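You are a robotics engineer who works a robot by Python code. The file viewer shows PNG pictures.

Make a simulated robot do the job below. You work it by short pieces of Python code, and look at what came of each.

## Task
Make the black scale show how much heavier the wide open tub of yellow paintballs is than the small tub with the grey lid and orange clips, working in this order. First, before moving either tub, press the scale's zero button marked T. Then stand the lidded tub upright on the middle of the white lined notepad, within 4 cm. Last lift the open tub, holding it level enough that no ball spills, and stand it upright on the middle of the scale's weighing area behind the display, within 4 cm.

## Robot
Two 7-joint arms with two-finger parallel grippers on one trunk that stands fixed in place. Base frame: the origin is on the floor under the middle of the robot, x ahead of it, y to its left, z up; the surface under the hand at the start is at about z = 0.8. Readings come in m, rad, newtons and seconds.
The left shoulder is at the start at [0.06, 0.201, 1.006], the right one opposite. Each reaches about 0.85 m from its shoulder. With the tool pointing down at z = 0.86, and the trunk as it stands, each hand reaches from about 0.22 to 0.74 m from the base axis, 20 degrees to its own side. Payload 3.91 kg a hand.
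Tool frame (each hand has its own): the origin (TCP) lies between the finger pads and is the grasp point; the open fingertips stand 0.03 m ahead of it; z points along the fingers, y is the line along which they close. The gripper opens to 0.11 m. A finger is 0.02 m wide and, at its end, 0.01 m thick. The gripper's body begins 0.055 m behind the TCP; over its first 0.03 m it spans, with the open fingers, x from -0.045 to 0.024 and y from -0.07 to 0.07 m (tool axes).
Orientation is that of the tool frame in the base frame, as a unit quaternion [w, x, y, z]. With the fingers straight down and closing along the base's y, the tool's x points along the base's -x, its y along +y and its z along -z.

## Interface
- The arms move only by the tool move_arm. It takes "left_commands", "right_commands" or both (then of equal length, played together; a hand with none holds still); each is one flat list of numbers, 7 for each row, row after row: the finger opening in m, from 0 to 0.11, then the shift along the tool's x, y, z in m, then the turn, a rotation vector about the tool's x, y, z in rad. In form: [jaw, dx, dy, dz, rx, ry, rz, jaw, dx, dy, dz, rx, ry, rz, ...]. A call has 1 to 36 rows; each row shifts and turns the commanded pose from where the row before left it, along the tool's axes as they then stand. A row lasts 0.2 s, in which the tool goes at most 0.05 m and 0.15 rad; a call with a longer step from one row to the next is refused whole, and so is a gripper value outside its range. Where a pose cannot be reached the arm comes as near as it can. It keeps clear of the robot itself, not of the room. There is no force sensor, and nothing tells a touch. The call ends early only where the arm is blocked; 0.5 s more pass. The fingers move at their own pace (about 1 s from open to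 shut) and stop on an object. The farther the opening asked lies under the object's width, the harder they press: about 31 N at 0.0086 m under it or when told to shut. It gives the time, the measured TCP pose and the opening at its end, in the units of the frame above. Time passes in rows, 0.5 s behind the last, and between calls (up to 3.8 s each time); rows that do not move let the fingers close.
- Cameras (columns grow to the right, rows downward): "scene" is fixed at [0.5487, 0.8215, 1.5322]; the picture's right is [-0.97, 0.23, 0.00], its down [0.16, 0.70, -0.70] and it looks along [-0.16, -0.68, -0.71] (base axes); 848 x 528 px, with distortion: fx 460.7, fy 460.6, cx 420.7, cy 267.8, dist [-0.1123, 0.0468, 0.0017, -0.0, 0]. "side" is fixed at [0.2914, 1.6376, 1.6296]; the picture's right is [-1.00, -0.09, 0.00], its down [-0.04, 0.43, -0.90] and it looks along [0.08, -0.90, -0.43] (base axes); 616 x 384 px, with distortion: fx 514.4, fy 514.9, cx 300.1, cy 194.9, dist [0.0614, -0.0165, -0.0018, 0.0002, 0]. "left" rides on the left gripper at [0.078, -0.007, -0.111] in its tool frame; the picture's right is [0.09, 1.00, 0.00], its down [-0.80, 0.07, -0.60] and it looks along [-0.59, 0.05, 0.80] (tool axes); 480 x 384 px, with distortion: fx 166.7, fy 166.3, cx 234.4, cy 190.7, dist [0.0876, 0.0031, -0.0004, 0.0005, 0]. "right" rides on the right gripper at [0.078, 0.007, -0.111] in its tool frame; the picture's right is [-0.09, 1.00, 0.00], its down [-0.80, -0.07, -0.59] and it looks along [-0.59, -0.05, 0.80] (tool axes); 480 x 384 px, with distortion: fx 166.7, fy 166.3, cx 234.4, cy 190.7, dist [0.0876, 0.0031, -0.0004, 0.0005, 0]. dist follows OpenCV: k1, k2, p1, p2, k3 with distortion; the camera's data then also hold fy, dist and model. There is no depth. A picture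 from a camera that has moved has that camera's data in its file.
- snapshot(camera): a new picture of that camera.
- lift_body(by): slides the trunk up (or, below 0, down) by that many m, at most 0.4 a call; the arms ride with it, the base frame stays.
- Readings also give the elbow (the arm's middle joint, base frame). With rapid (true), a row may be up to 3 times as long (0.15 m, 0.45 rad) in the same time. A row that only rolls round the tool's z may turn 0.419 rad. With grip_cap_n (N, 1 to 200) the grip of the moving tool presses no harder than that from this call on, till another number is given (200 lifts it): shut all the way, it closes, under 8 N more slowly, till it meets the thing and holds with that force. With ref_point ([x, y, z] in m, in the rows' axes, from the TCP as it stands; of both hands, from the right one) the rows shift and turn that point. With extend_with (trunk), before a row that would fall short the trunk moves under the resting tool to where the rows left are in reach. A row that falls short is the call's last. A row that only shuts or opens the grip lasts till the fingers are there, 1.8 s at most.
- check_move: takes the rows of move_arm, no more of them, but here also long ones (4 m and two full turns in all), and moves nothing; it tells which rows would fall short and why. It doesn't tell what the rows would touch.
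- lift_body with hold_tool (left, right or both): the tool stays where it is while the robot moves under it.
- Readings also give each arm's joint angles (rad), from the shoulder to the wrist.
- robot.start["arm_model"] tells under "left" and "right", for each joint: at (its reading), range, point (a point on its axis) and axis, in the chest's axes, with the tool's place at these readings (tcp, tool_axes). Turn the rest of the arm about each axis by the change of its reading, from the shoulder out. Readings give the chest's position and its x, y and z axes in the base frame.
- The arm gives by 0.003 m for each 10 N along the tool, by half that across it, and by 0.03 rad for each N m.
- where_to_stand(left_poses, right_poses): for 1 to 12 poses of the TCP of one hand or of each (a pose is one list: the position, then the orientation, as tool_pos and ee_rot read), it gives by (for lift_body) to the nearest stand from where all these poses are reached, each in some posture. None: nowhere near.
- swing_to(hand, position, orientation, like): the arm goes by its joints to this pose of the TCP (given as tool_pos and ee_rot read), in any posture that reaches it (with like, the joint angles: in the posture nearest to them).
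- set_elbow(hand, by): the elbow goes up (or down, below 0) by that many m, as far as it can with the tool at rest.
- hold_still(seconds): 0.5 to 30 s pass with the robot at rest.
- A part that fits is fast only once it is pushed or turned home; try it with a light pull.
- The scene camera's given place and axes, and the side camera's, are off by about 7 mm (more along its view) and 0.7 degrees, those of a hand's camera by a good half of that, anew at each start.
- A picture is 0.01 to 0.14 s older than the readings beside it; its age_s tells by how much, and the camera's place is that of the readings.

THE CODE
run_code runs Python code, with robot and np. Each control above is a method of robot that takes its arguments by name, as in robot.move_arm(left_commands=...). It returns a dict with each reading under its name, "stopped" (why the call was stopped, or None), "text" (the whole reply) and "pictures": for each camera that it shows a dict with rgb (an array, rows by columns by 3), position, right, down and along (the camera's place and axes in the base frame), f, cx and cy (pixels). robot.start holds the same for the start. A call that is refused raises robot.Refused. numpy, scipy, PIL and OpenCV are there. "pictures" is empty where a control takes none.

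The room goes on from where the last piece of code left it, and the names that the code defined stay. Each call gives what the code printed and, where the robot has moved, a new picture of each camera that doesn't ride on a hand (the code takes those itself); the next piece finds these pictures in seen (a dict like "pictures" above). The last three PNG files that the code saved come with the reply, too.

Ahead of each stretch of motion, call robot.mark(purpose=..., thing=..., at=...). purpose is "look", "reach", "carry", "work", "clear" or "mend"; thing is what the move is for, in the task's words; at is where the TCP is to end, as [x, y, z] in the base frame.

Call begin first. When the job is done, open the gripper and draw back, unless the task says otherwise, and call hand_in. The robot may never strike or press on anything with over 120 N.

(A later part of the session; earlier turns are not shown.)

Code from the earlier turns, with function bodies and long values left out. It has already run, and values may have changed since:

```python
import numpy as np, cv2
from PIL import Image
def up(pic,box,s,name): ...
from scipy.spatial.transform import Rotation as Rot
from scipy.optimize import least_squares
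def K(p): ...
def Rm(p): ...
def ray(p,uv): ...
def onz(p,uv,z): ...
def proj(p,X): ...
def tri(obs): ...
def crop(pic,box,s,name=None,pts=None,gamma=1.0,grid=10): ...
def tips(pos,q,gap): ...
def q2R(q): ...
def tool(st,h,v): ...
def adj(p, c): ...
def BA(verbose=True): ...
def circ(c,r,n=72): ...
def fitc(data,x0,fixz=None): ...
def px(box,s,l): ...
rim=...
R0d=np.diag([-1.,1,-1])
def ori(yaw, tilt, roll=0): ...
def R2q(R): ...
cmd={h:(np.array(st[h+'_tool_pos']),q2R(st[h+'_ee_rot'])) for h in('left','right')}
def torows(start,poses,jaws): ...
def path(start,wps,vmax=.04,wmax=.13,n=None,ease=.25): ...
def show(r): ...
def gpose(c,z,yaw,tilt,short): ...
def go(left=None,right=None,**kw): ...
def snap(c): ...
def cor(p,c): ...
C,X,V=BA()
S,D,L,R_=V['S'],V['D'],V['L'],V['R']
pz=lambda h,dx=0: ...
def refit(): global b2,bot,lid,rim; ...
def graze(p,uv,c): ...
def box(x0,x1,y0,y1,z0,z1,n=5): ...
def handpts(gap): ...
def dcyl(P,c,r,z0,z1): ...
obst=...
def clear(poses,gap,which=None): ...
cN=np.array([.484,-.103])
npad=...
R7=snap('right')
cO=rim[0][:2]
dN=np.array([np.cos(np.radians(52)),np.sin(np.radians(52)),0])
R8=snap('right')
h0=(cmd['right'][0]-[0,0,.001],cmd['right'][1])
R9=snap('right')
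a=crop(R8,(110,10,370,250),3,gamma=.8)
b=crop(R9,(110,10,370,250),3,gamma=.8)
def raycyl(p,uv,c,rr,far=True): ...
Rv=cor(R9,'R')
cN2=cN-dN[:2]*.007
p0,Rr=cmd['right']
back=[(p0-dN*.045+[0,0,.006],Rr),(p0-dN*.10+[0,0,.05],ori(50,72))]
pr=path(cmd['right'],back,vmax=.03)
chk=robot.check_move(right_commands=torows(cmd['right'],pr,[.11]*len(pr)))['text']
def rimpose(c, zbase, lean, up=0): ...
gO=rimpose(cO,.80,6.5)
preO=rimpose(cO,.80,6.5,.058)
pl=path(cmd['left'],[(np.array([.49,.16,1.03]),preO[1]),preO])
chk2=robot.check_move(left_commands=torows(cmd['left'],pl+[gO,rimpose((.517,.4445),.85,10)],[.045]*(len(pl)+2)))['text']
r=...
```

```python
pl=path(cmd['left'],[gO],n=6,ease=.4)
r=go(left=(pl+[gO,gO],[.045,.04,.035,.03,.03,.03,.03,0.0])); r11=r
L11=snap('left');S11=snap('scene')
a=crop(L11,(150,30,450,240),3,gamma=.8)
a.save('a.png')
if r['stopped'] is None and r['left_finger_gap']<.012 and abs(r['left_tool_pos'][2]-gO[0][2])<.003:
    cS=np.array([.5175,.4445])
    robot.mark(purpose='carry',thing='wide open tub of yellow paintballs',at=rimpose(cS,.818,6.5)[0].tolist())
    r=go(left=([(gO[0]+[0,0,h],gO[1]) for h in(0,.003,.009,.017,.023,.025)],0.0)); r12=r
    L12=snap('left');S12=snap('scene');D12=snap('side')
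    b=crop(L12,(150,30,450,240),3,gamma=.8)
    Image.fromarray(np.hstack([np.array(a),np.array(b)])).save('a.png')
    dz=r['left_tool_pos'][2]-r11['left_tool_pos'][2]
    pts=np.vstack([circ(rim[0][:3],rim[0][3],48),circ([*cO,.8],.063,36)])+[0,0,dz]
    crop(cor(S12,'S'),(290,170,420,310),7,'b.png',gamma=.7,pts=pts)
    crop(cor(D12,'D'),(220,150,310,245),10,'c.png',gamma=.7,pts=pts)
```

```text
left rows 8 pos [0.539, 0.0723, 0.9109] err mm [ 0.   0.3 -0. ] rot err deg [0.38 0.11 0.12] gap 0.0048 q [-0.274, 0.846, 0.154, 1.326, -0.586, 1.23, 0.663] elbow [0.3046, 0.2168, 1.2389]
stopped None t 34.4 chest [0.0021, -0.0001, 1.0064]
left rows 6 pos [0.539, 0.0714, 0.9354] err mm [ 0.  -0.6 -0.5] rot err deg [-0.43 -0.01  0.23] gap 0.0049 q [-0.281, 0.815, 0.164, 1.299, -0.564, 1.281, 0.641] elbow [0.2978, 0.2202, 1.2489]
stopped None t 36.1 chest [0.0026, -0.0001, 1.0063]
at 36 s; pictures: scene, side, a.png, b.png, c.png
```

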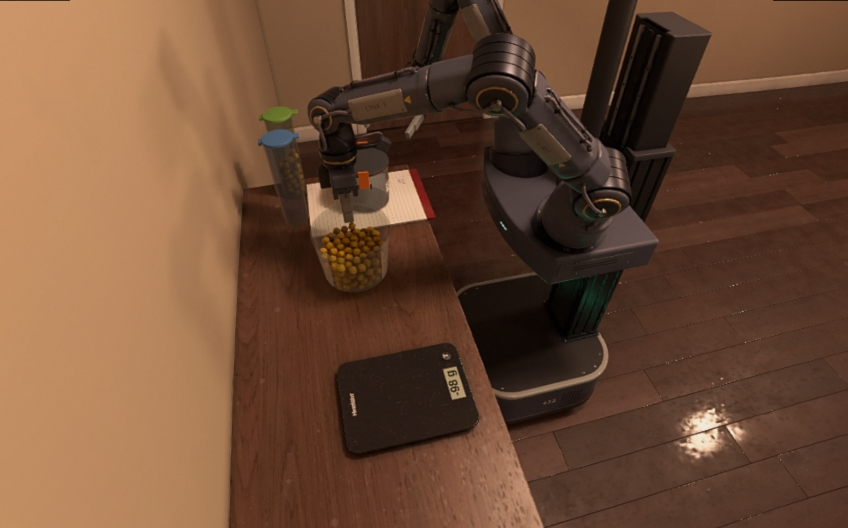

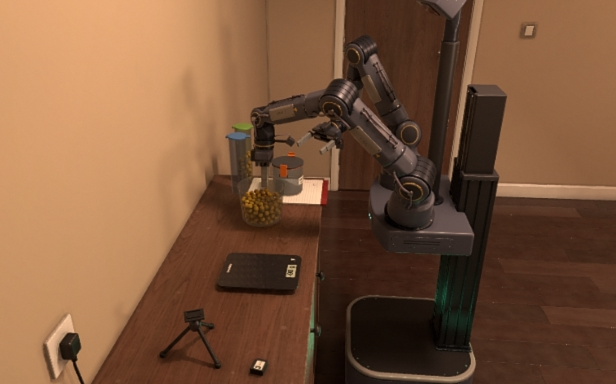

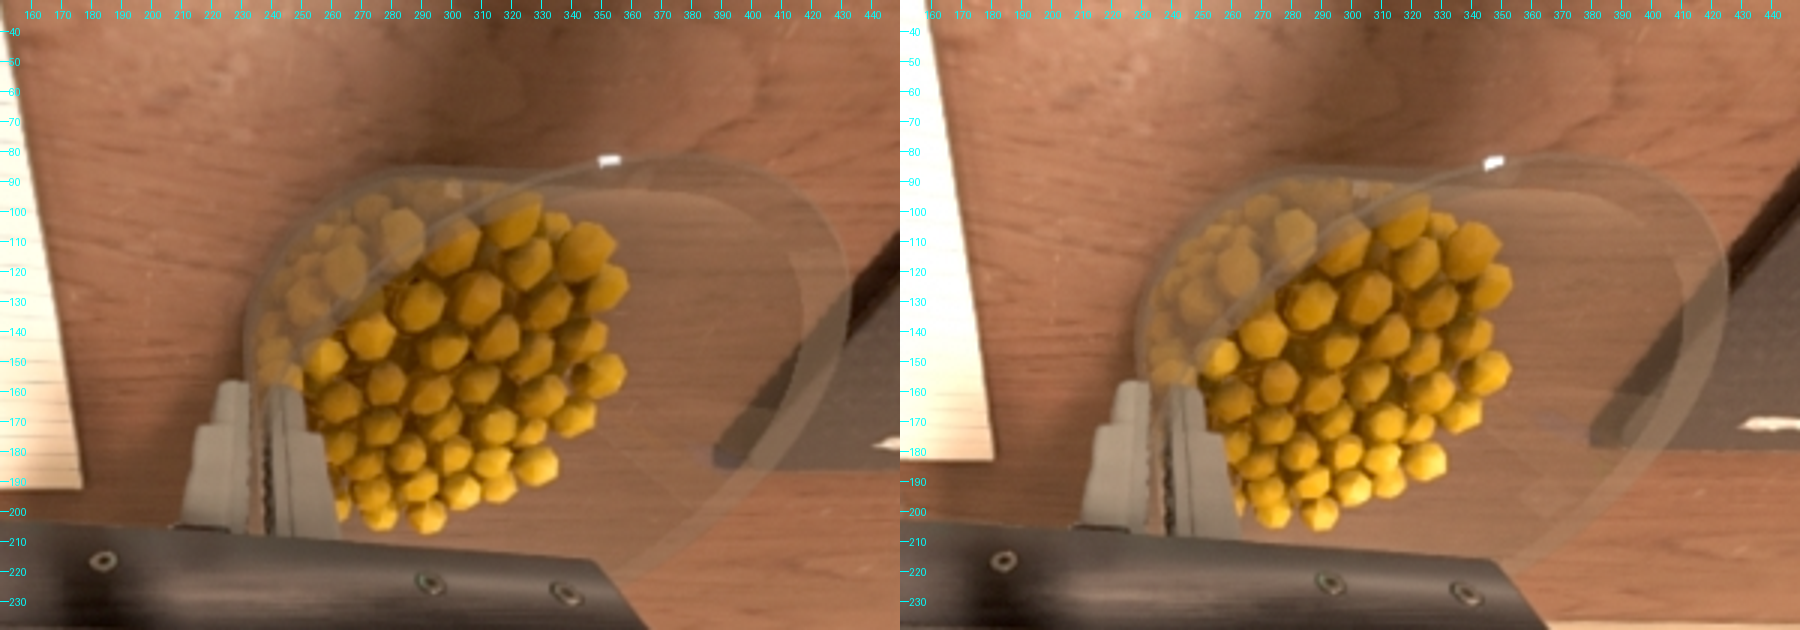

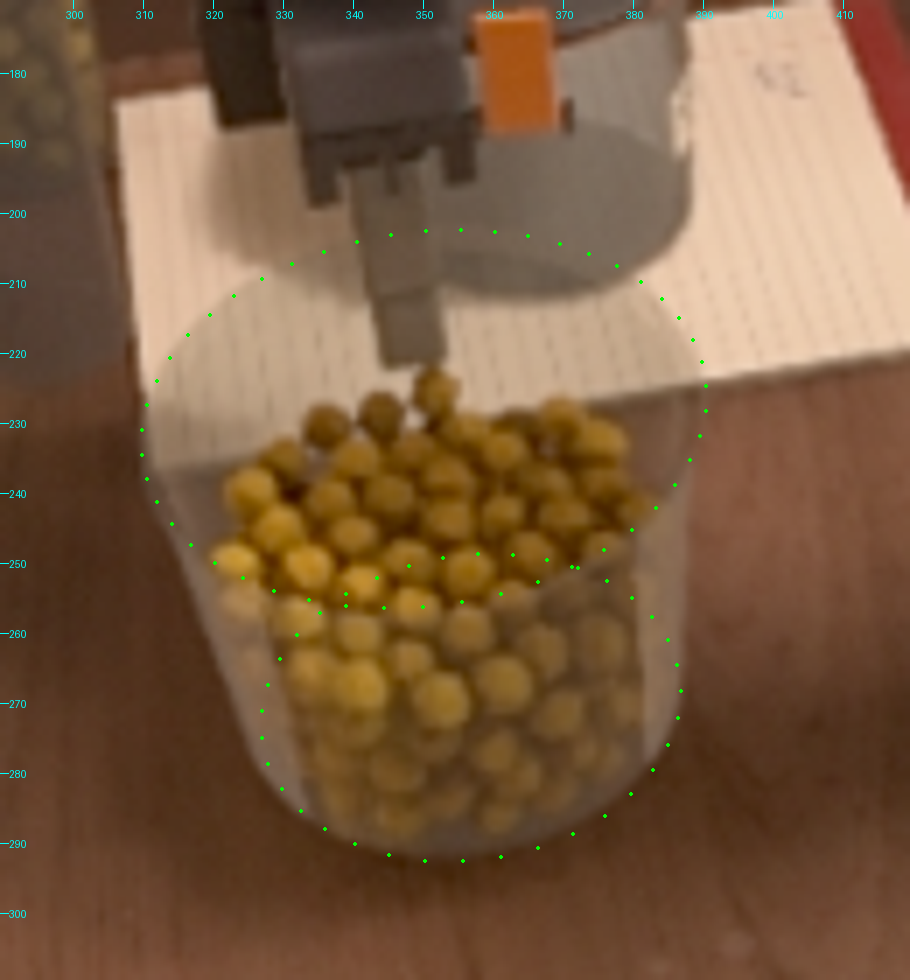

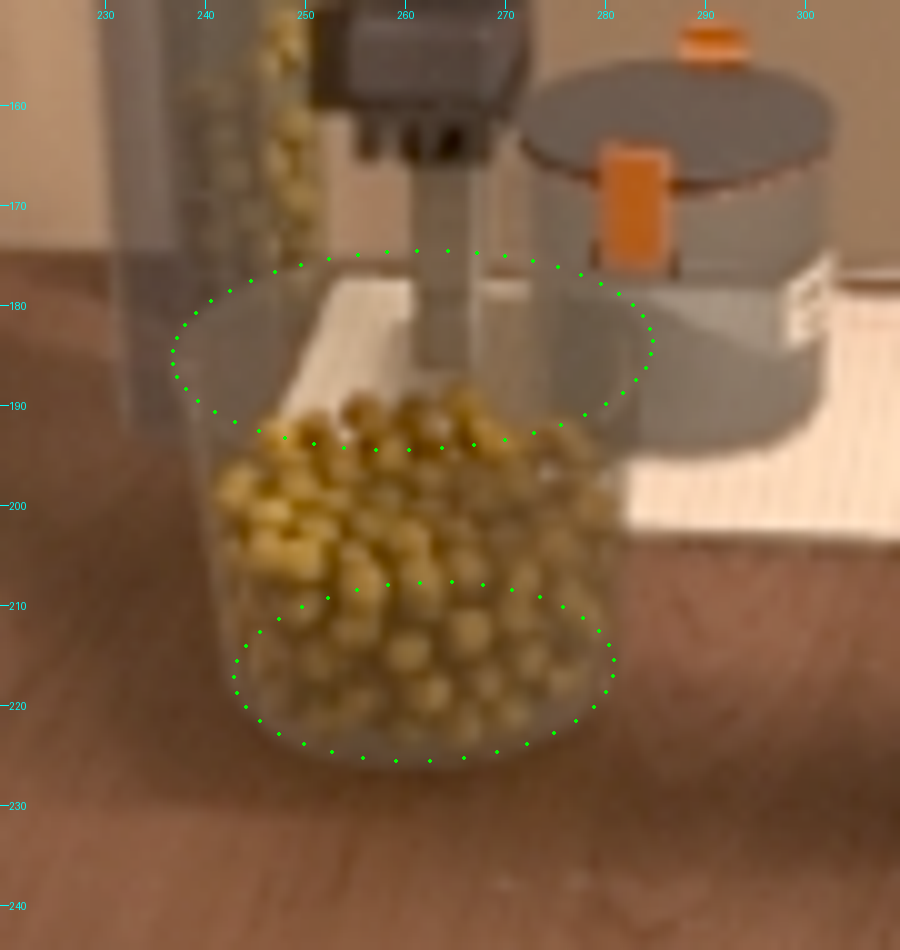

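```python
def sagfit(pic,uvs,rr,piv):
    base=circ(rim[0][:3],rim[0][3],720)-np.array(r11['left_tool_pos'])
    def res(x):
        P=np.array(rr['left_tool_pos'])+[x[1],x[2],0]+base@Rot.from_euler('x',x[0],degrees=True).as_matrix().T
        Q=proj(pic,P); out=[]
        for uv in uvs:
            d=Q-np.array(uv); i=np.argmin((d**2).sum(1)); t=Q[(i+1)%720]-Q[i-1]; t/=np.linalg.norm(t); out.append(d[i,0]*t[1]-d[i,1]*t[0])
        return out+[x[1]/.001,x[2]/.0005]
    s=least_squares(res,[-.5,1e-4,1e-4],diff_step=1e-2,x_scale=[1,.001,.001]); return s.x,np.round(s.fun,1)
f0=sagfit(cor(L11,'L'),px((150,30),3,[(680,154),(780,172),(835,225),(851,290),(830,380),(760,470),(640,570)]),r11,None)
f1=sagfit(cor(L12,'L'),px((150,30),3,[(660,154),(750,172),(810,225),(828,290),(808,375),(745,465),(635,565)]),r12,None)
print(f0,f1)
sag=float(np.clip(-(f1[0][0]-f0[0][0]),1,4)); print('sag',sag)
Rlev=Rot.from_euler('x',sag,degrees=True).as_matrix()@gO[1]
off=np.array(r11['left_tool_pos'])-np.array([*cO,.80])   # TCP from the level tub's base centre
cS=np.array([.518,.4445])
at=lambda c,z:(np.array([c[0],c[1],z])+off,Rlev)
pl=path(cmd['left'],[at((.537,.175),.85),at((.527,.32),.865),at((.519,.43),.853),at(cS,.838)],vmax=.026,ease=.3)
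print(len(pl),[np.round(p-off,3).tolist() for p,_ in pl])
chk=robot.check_move(left_commands=torows(cmd['left'],pl,[0]*len(pl)))['text'];print(chk)
if chk.startswith('every'):
    r=go(left=(pl,0.0)); r13=r
    L13=snap('left');S13=snap('scene');D13=snap('side')
    pts=np.vstack([circ([*cS,.838+.118],.0773,48),circ([*cS,.838],.063,36),[[*cS,.818]]])
    a=crop(L12,(150,30,450,240),3,gamma=.8);b=crop(cor(L13,'L'),(150,30,450,240),3,gamma=.8,pts=pts)
    Image.fromarray(np.hstack([np.array(a),np.array(b)])).save('a.png')
    crop(cor(S13,'S'),(320,280,490,465),6,'b.png',gamma=.7,pts=pts)
    crop(cor(D13,'D'),(205,195,315,300),9,'c.png',gamma=.7,pts=pts)
```

```text
(array([-4.31279404e-01,  9.37155621e-04,  1.75205563e-04]), array([-1.3,  0.2,  0.1,  0.4,  0.9, -1.4, -0.4,  0.9,  0.4])) (array([-3.18975650e+00,  2.45604607e-03, -1.60480718e-04]), array([ 0.1, -0.6, -0.7,  0.2,  0.5, -0.7,  0.8,  2.5, -0.3]))
sag 2.758477098838826
18 [[0.539, 0.148, 0.828], [0.538, 0.153, 0.834], [0.538, 0.163, 0.843], [0.537, 0.176, 0.85], [0.536, 0.195, 0.854], [0.534, 0.219, 0.858], [0.532, 0.243, 0.861], [0.531, 0.268, 0.863], [0.529, 0.293, 0.865], [0.527, 0.318, 0.865], [0.525, 0.342, 0.865], [0.524, 0.368, 0.863], [0.522, 0.393, 0.86], [0.52, 0.413, 0.857], [0.519, 0.428, 0.854], [0.519, 0.437, 0.848], [0.518, 0.442, 0.841], [0.518, 0.444, 0.838]]
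every row is in reach
left rows 18 pos [0.5176, 0.371, 0.9491] err mm [-0.4 -0.2  0.2] rot err deg [ 0.15 -0.01  0.11] gap 0.0049 q [0.215, 0.525, 0.07, 1.403, -0.588, 1.192, 0.063] elbow [0.2261, 0.3354, 1.2683]
stopped None t 40.1 chest [0.0022, -0.0004, 1.0073]
at 40 s; pictures: scene, side, a.png, b.png, c.png
```

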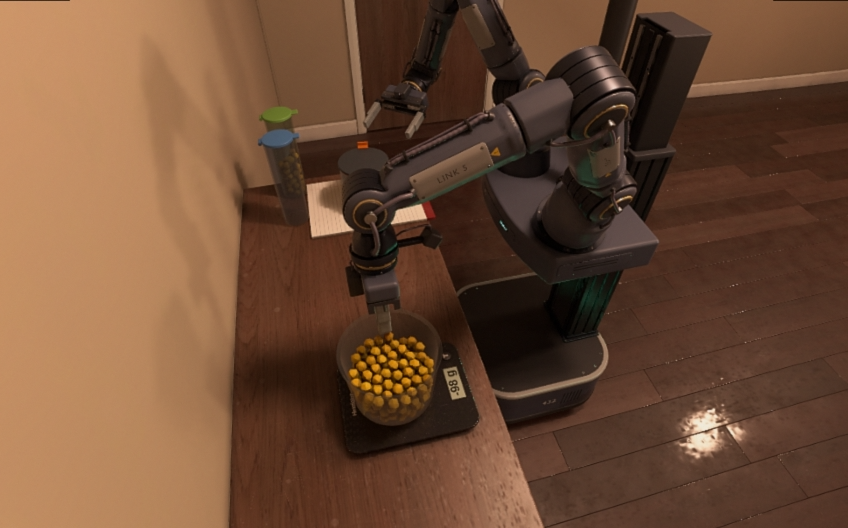

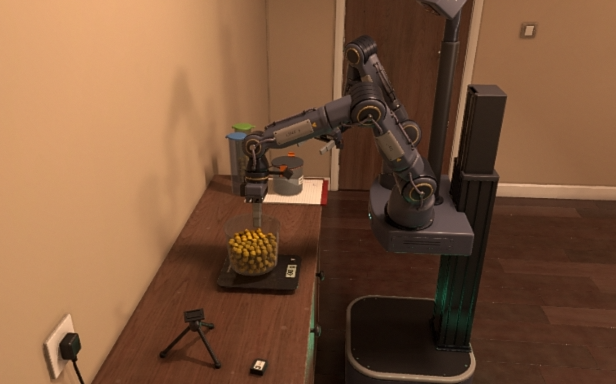

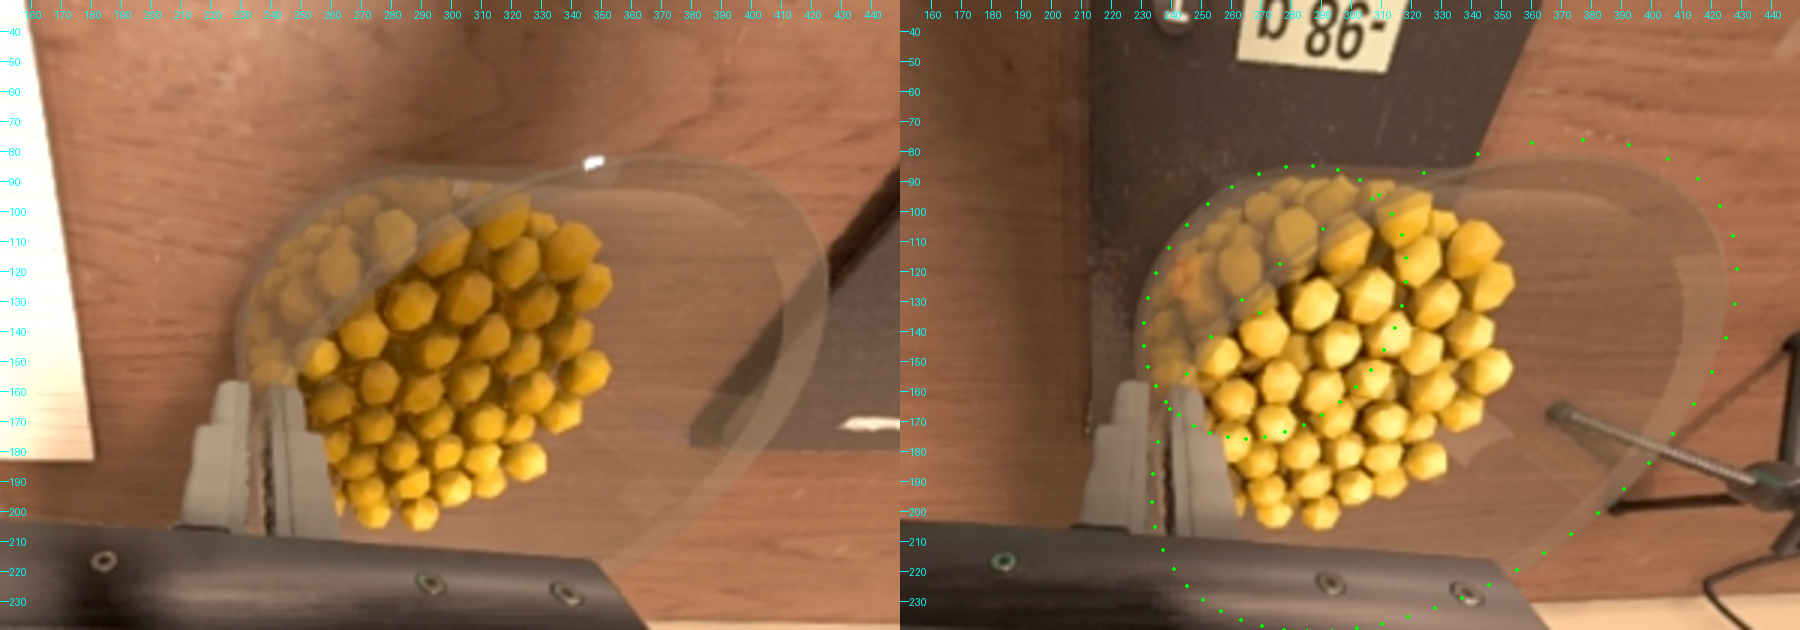

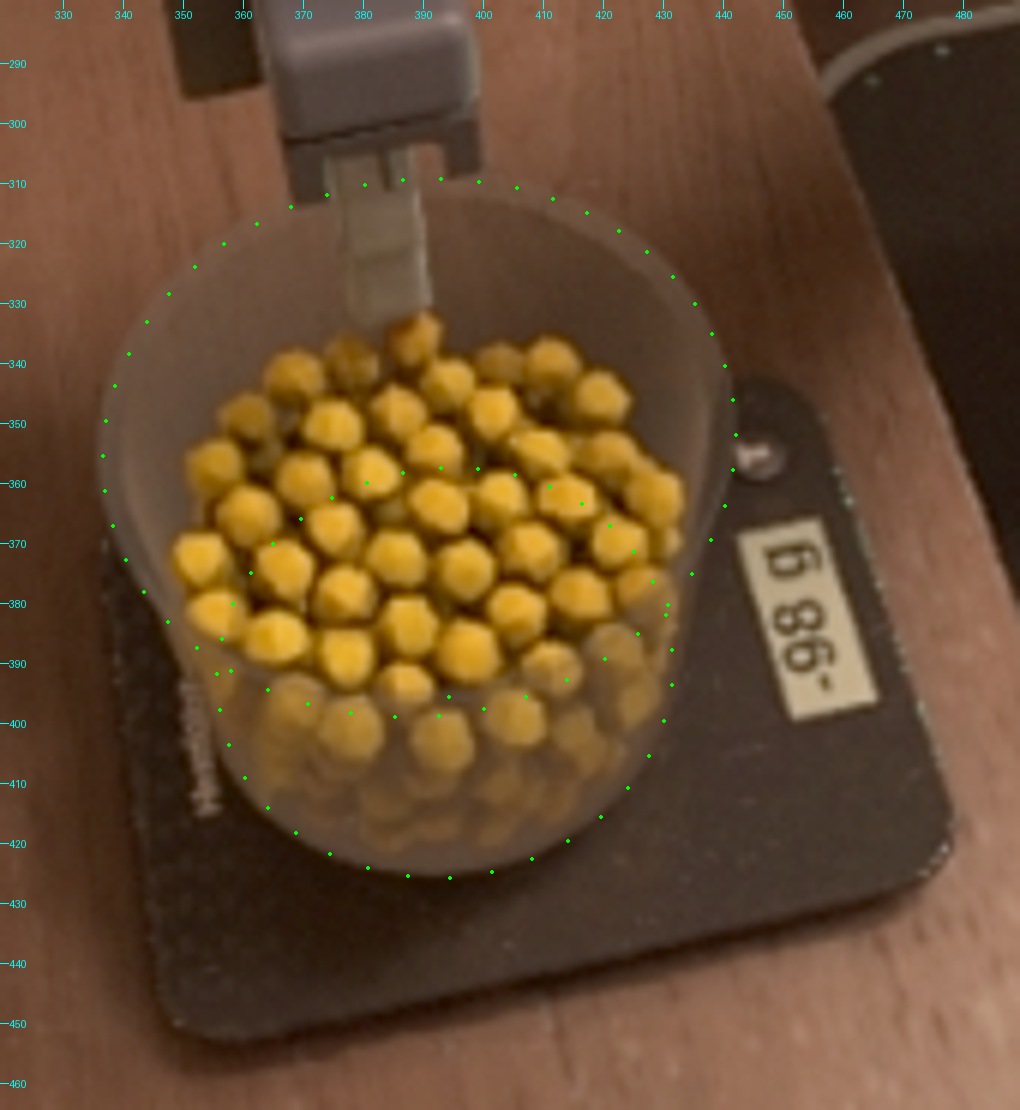

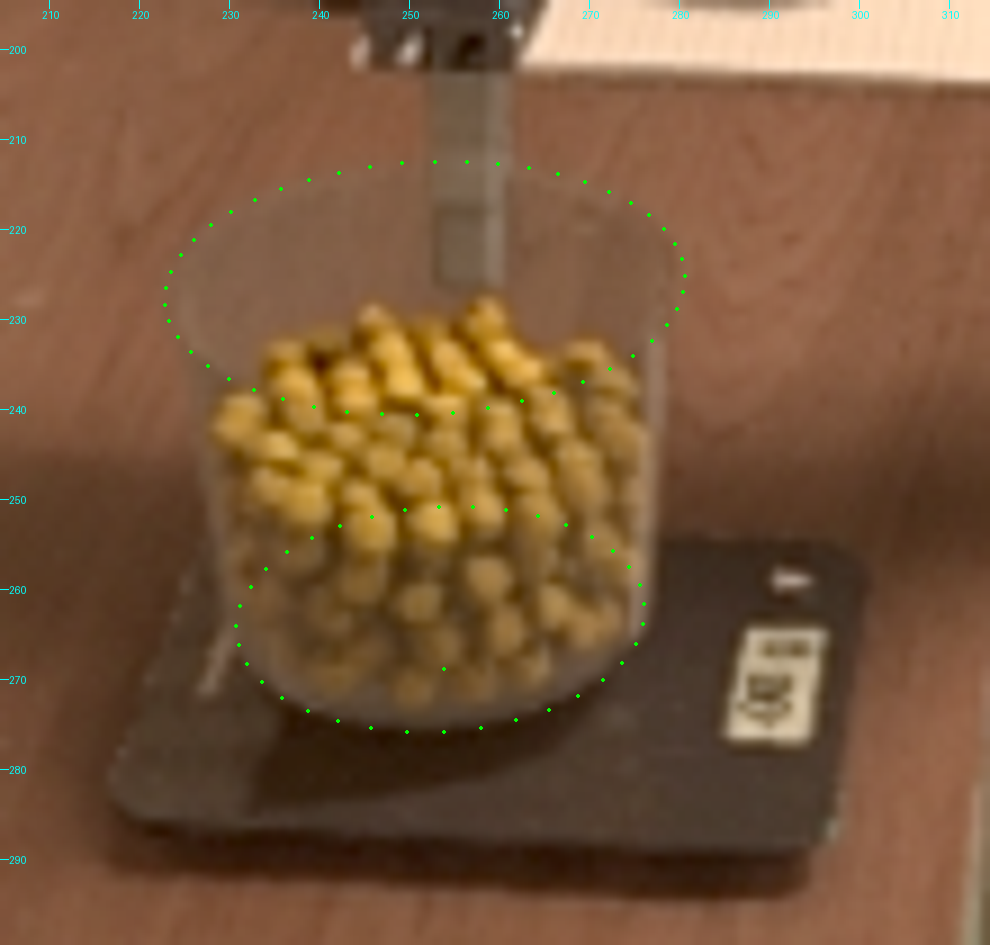

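```python
def at2(z,da): return (np.array([*cS,z])+off,Rot.from_euler('x',-da,degrees=True).as_matrix()@Rlev)
r=go(left=([at2(.835,0),at2(.829,0),at2(.824,.1),at2(.821,.3),at2(.819,.7),at2(.8175,1.2)],0.0))
S14=snap('scene')
crop(S14,(320,280,490,465),5,'a.png',gamma=.7)
```

```text
left rows 6 pos [0.5171, 0.3706, 0.9293] err mm [-0.9 -0.6  0.9] rot err deg [ 0.55 -0.01  0.11] gap 0.0049 q [0.232, 0.55, 0.066, 1.422, -0.586, 1.141, 0.066] elbow [0.2294, 0.3369, 1.2658]
stopped None t 41.7 chest [0.0021, -0.0005, 1.0073]
at 42 s; pictures: scene, side, a.png
```

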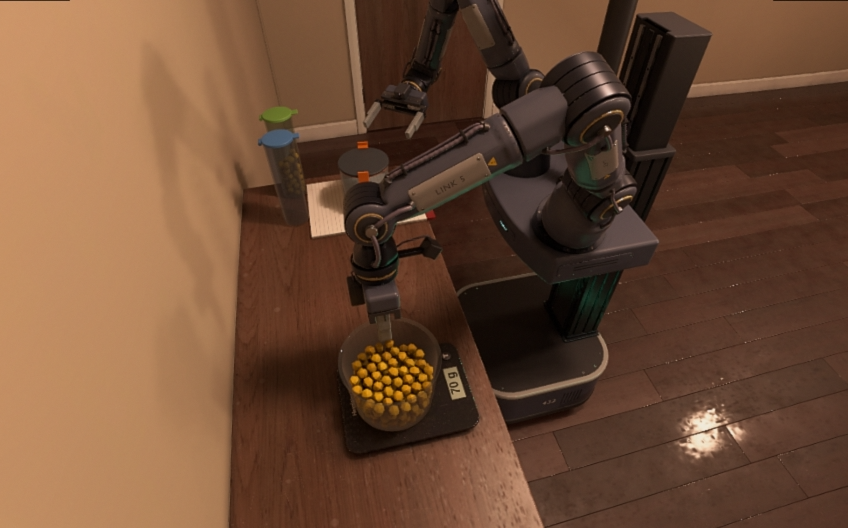

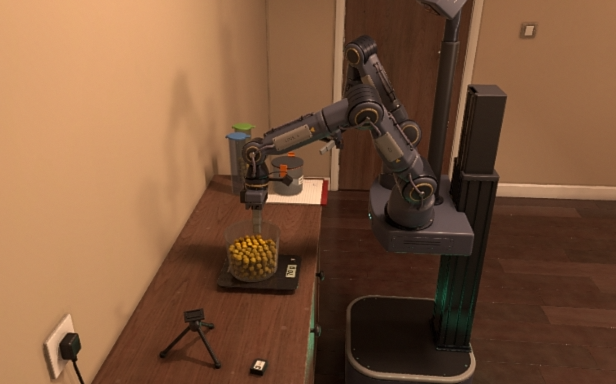

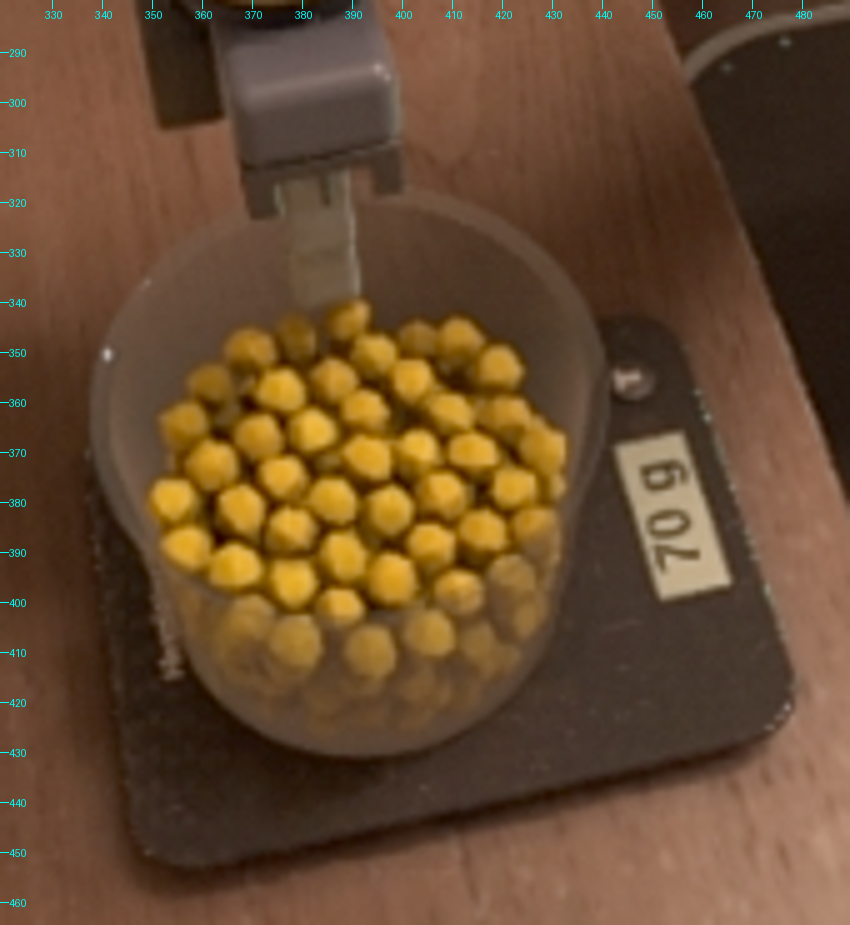

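```python
e=at2(.8165,1.5)
endL=(np.array([.40,.33,1.07]),e[1])
robot.mark(purpose='clear',thing='wide open tub of yellow paintballs',at=endL[0].tolist())
r=go(left=([e,e,e],[0,.035,.035]))
if r['left_finger_gap']>.025:
    pl=path(cmd['left'],[(e[0]-e[1][:,2]*.06,e[1]),(e[0]-e[1][:,2]*.11+[-.04,-.005,0],e[1]),endL],vmax=.035)
    print(robot.check_move(left_commands=torows(cmd['left'],pl,[.035]*len(pl)))['text'])
    r=go(left=(pl,[.035 if p[2]<e[0][2]+.07 else .07 for p,_ in pl]))
S15=snap('scene');D15=snap('side');L15=snap('left');R15=snap('right')
pts=np.vstack([circ([*cS,.818+.118],.0773,48),circ([*cS,.818],.063,36)])
crop(cor(S15,'S'),(320,290,490,465),5,'a.png',gamma=.7,pts=pts)
crop(cor(S15,'S'),(250,95,470,320),5,'b.png',gamma=.8,pts=np.vstack([npad,circ([.4845,-.103,.808],.055,24),circ([.4845,-.103,.922],.059,24)]))
Image.fromarray(np.hstack([L15['rgb'],R15['rgb']])).resize((1920,768),Image.BICUBIC).save('c.png')
```

```text
left rows 3 pos [0.518, 0.3709, 0.9284] err mm [-0.  -0.3  1. ] rot err deg [-0.08 -0.12  0.11] gap 0.0347 q [0.244, 0.552, 0.072, 1.419, -0.569, 1.14, 0.051] elbow [0.2332, 0.3427, 1.2631]
stopped None t 43.3 chest [0.0018, -0.0007, 1.0073]
every row is in reach
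left rows 9 pos [0.4001, 0.3291, 1.0711] err mm [ 0.1 -0.9  1.1] rot err deg [ 0.04 -0.13  0.22] gap 0.0699 q [0.115, 0.089, 0.119, 1.644, -0.501, 1.424, 0.082] elbow [0.0891, 0.3209, 1.3219]
stopped None t 45.5 chest [-0.0004, 0.0012, 1.0076]
at 46 s; pictures: scene, side, a.png, b.png, c.png
```

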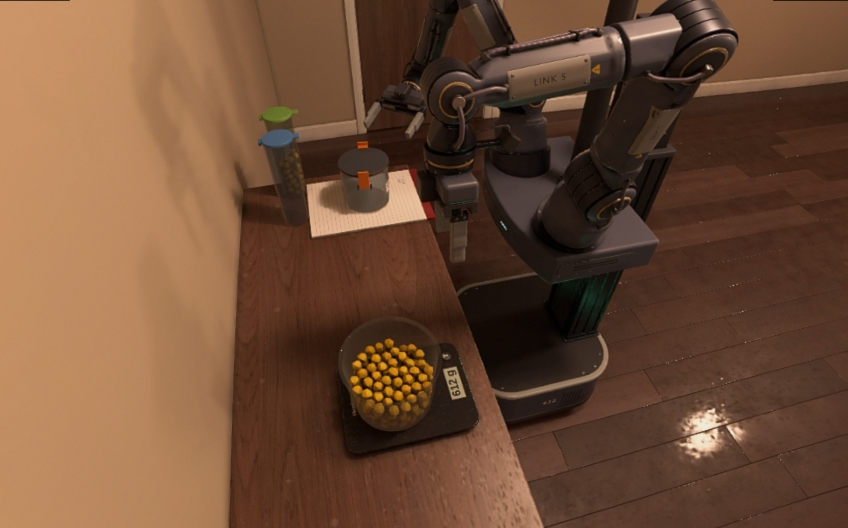

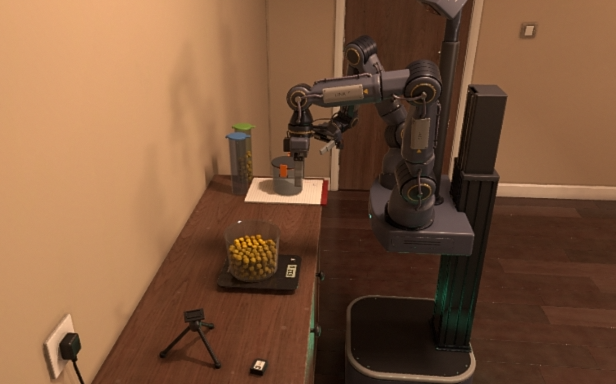

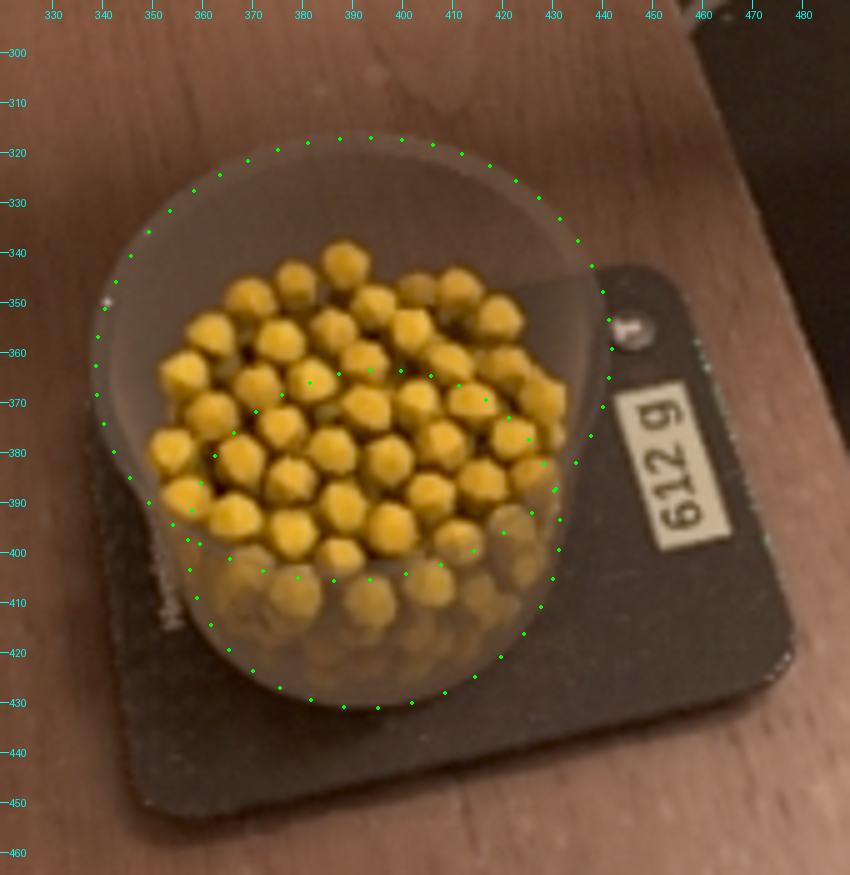

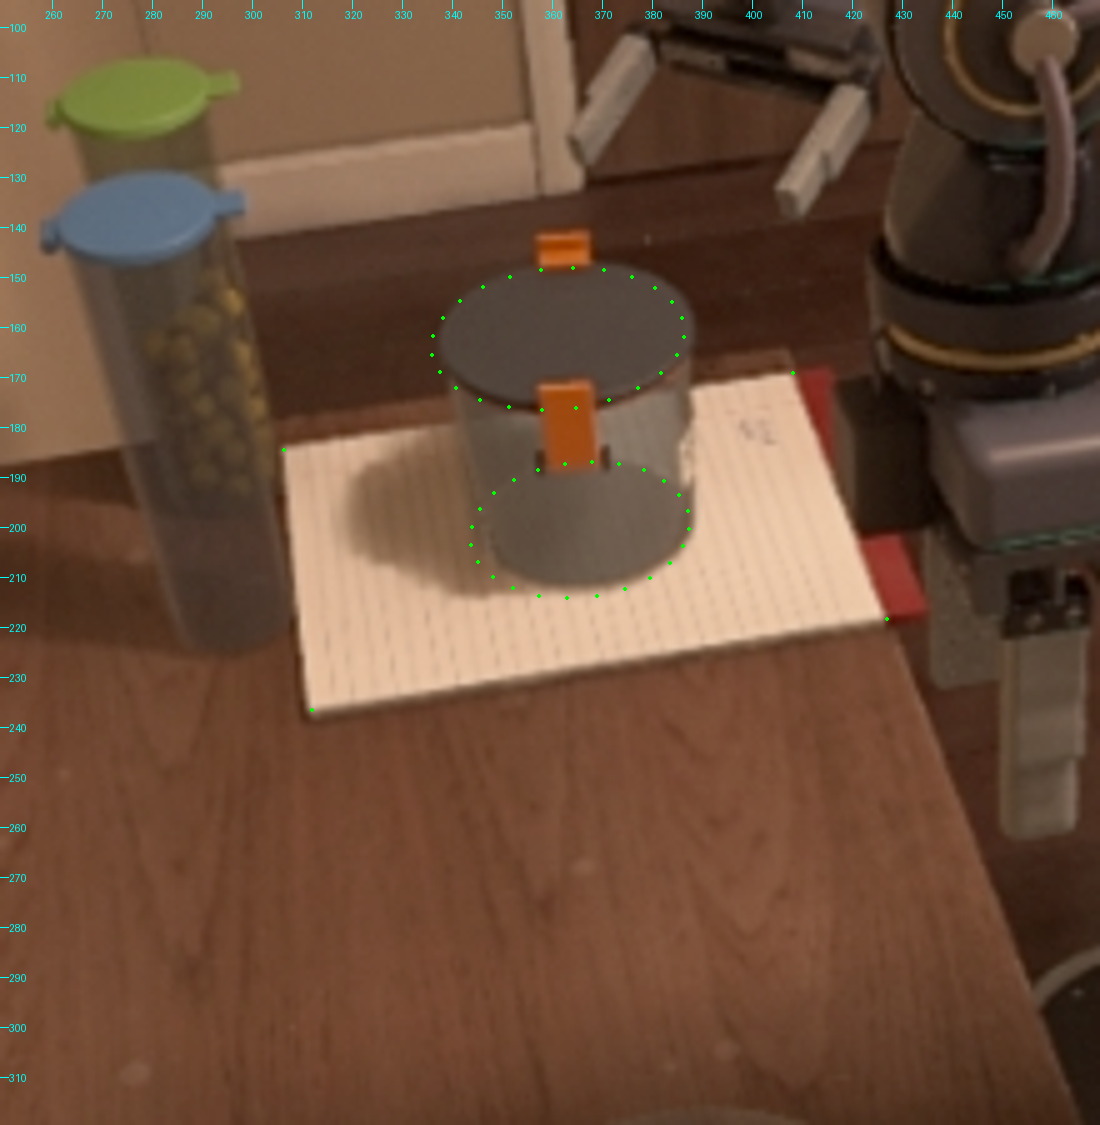

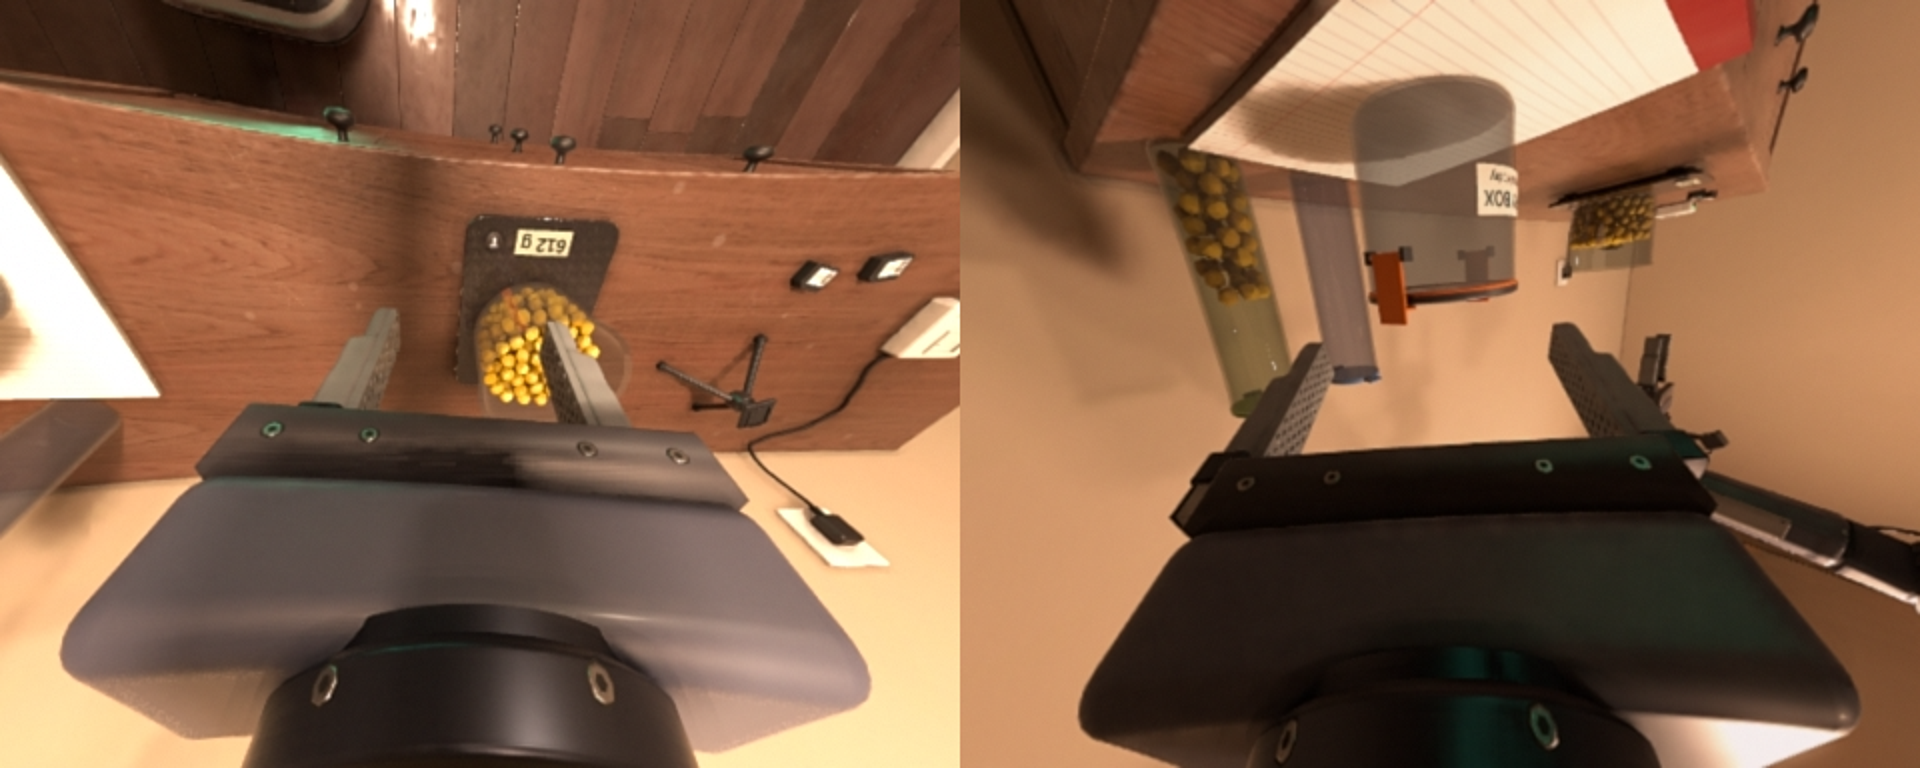

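Request:
hand_in()

```text
Handed in.
```

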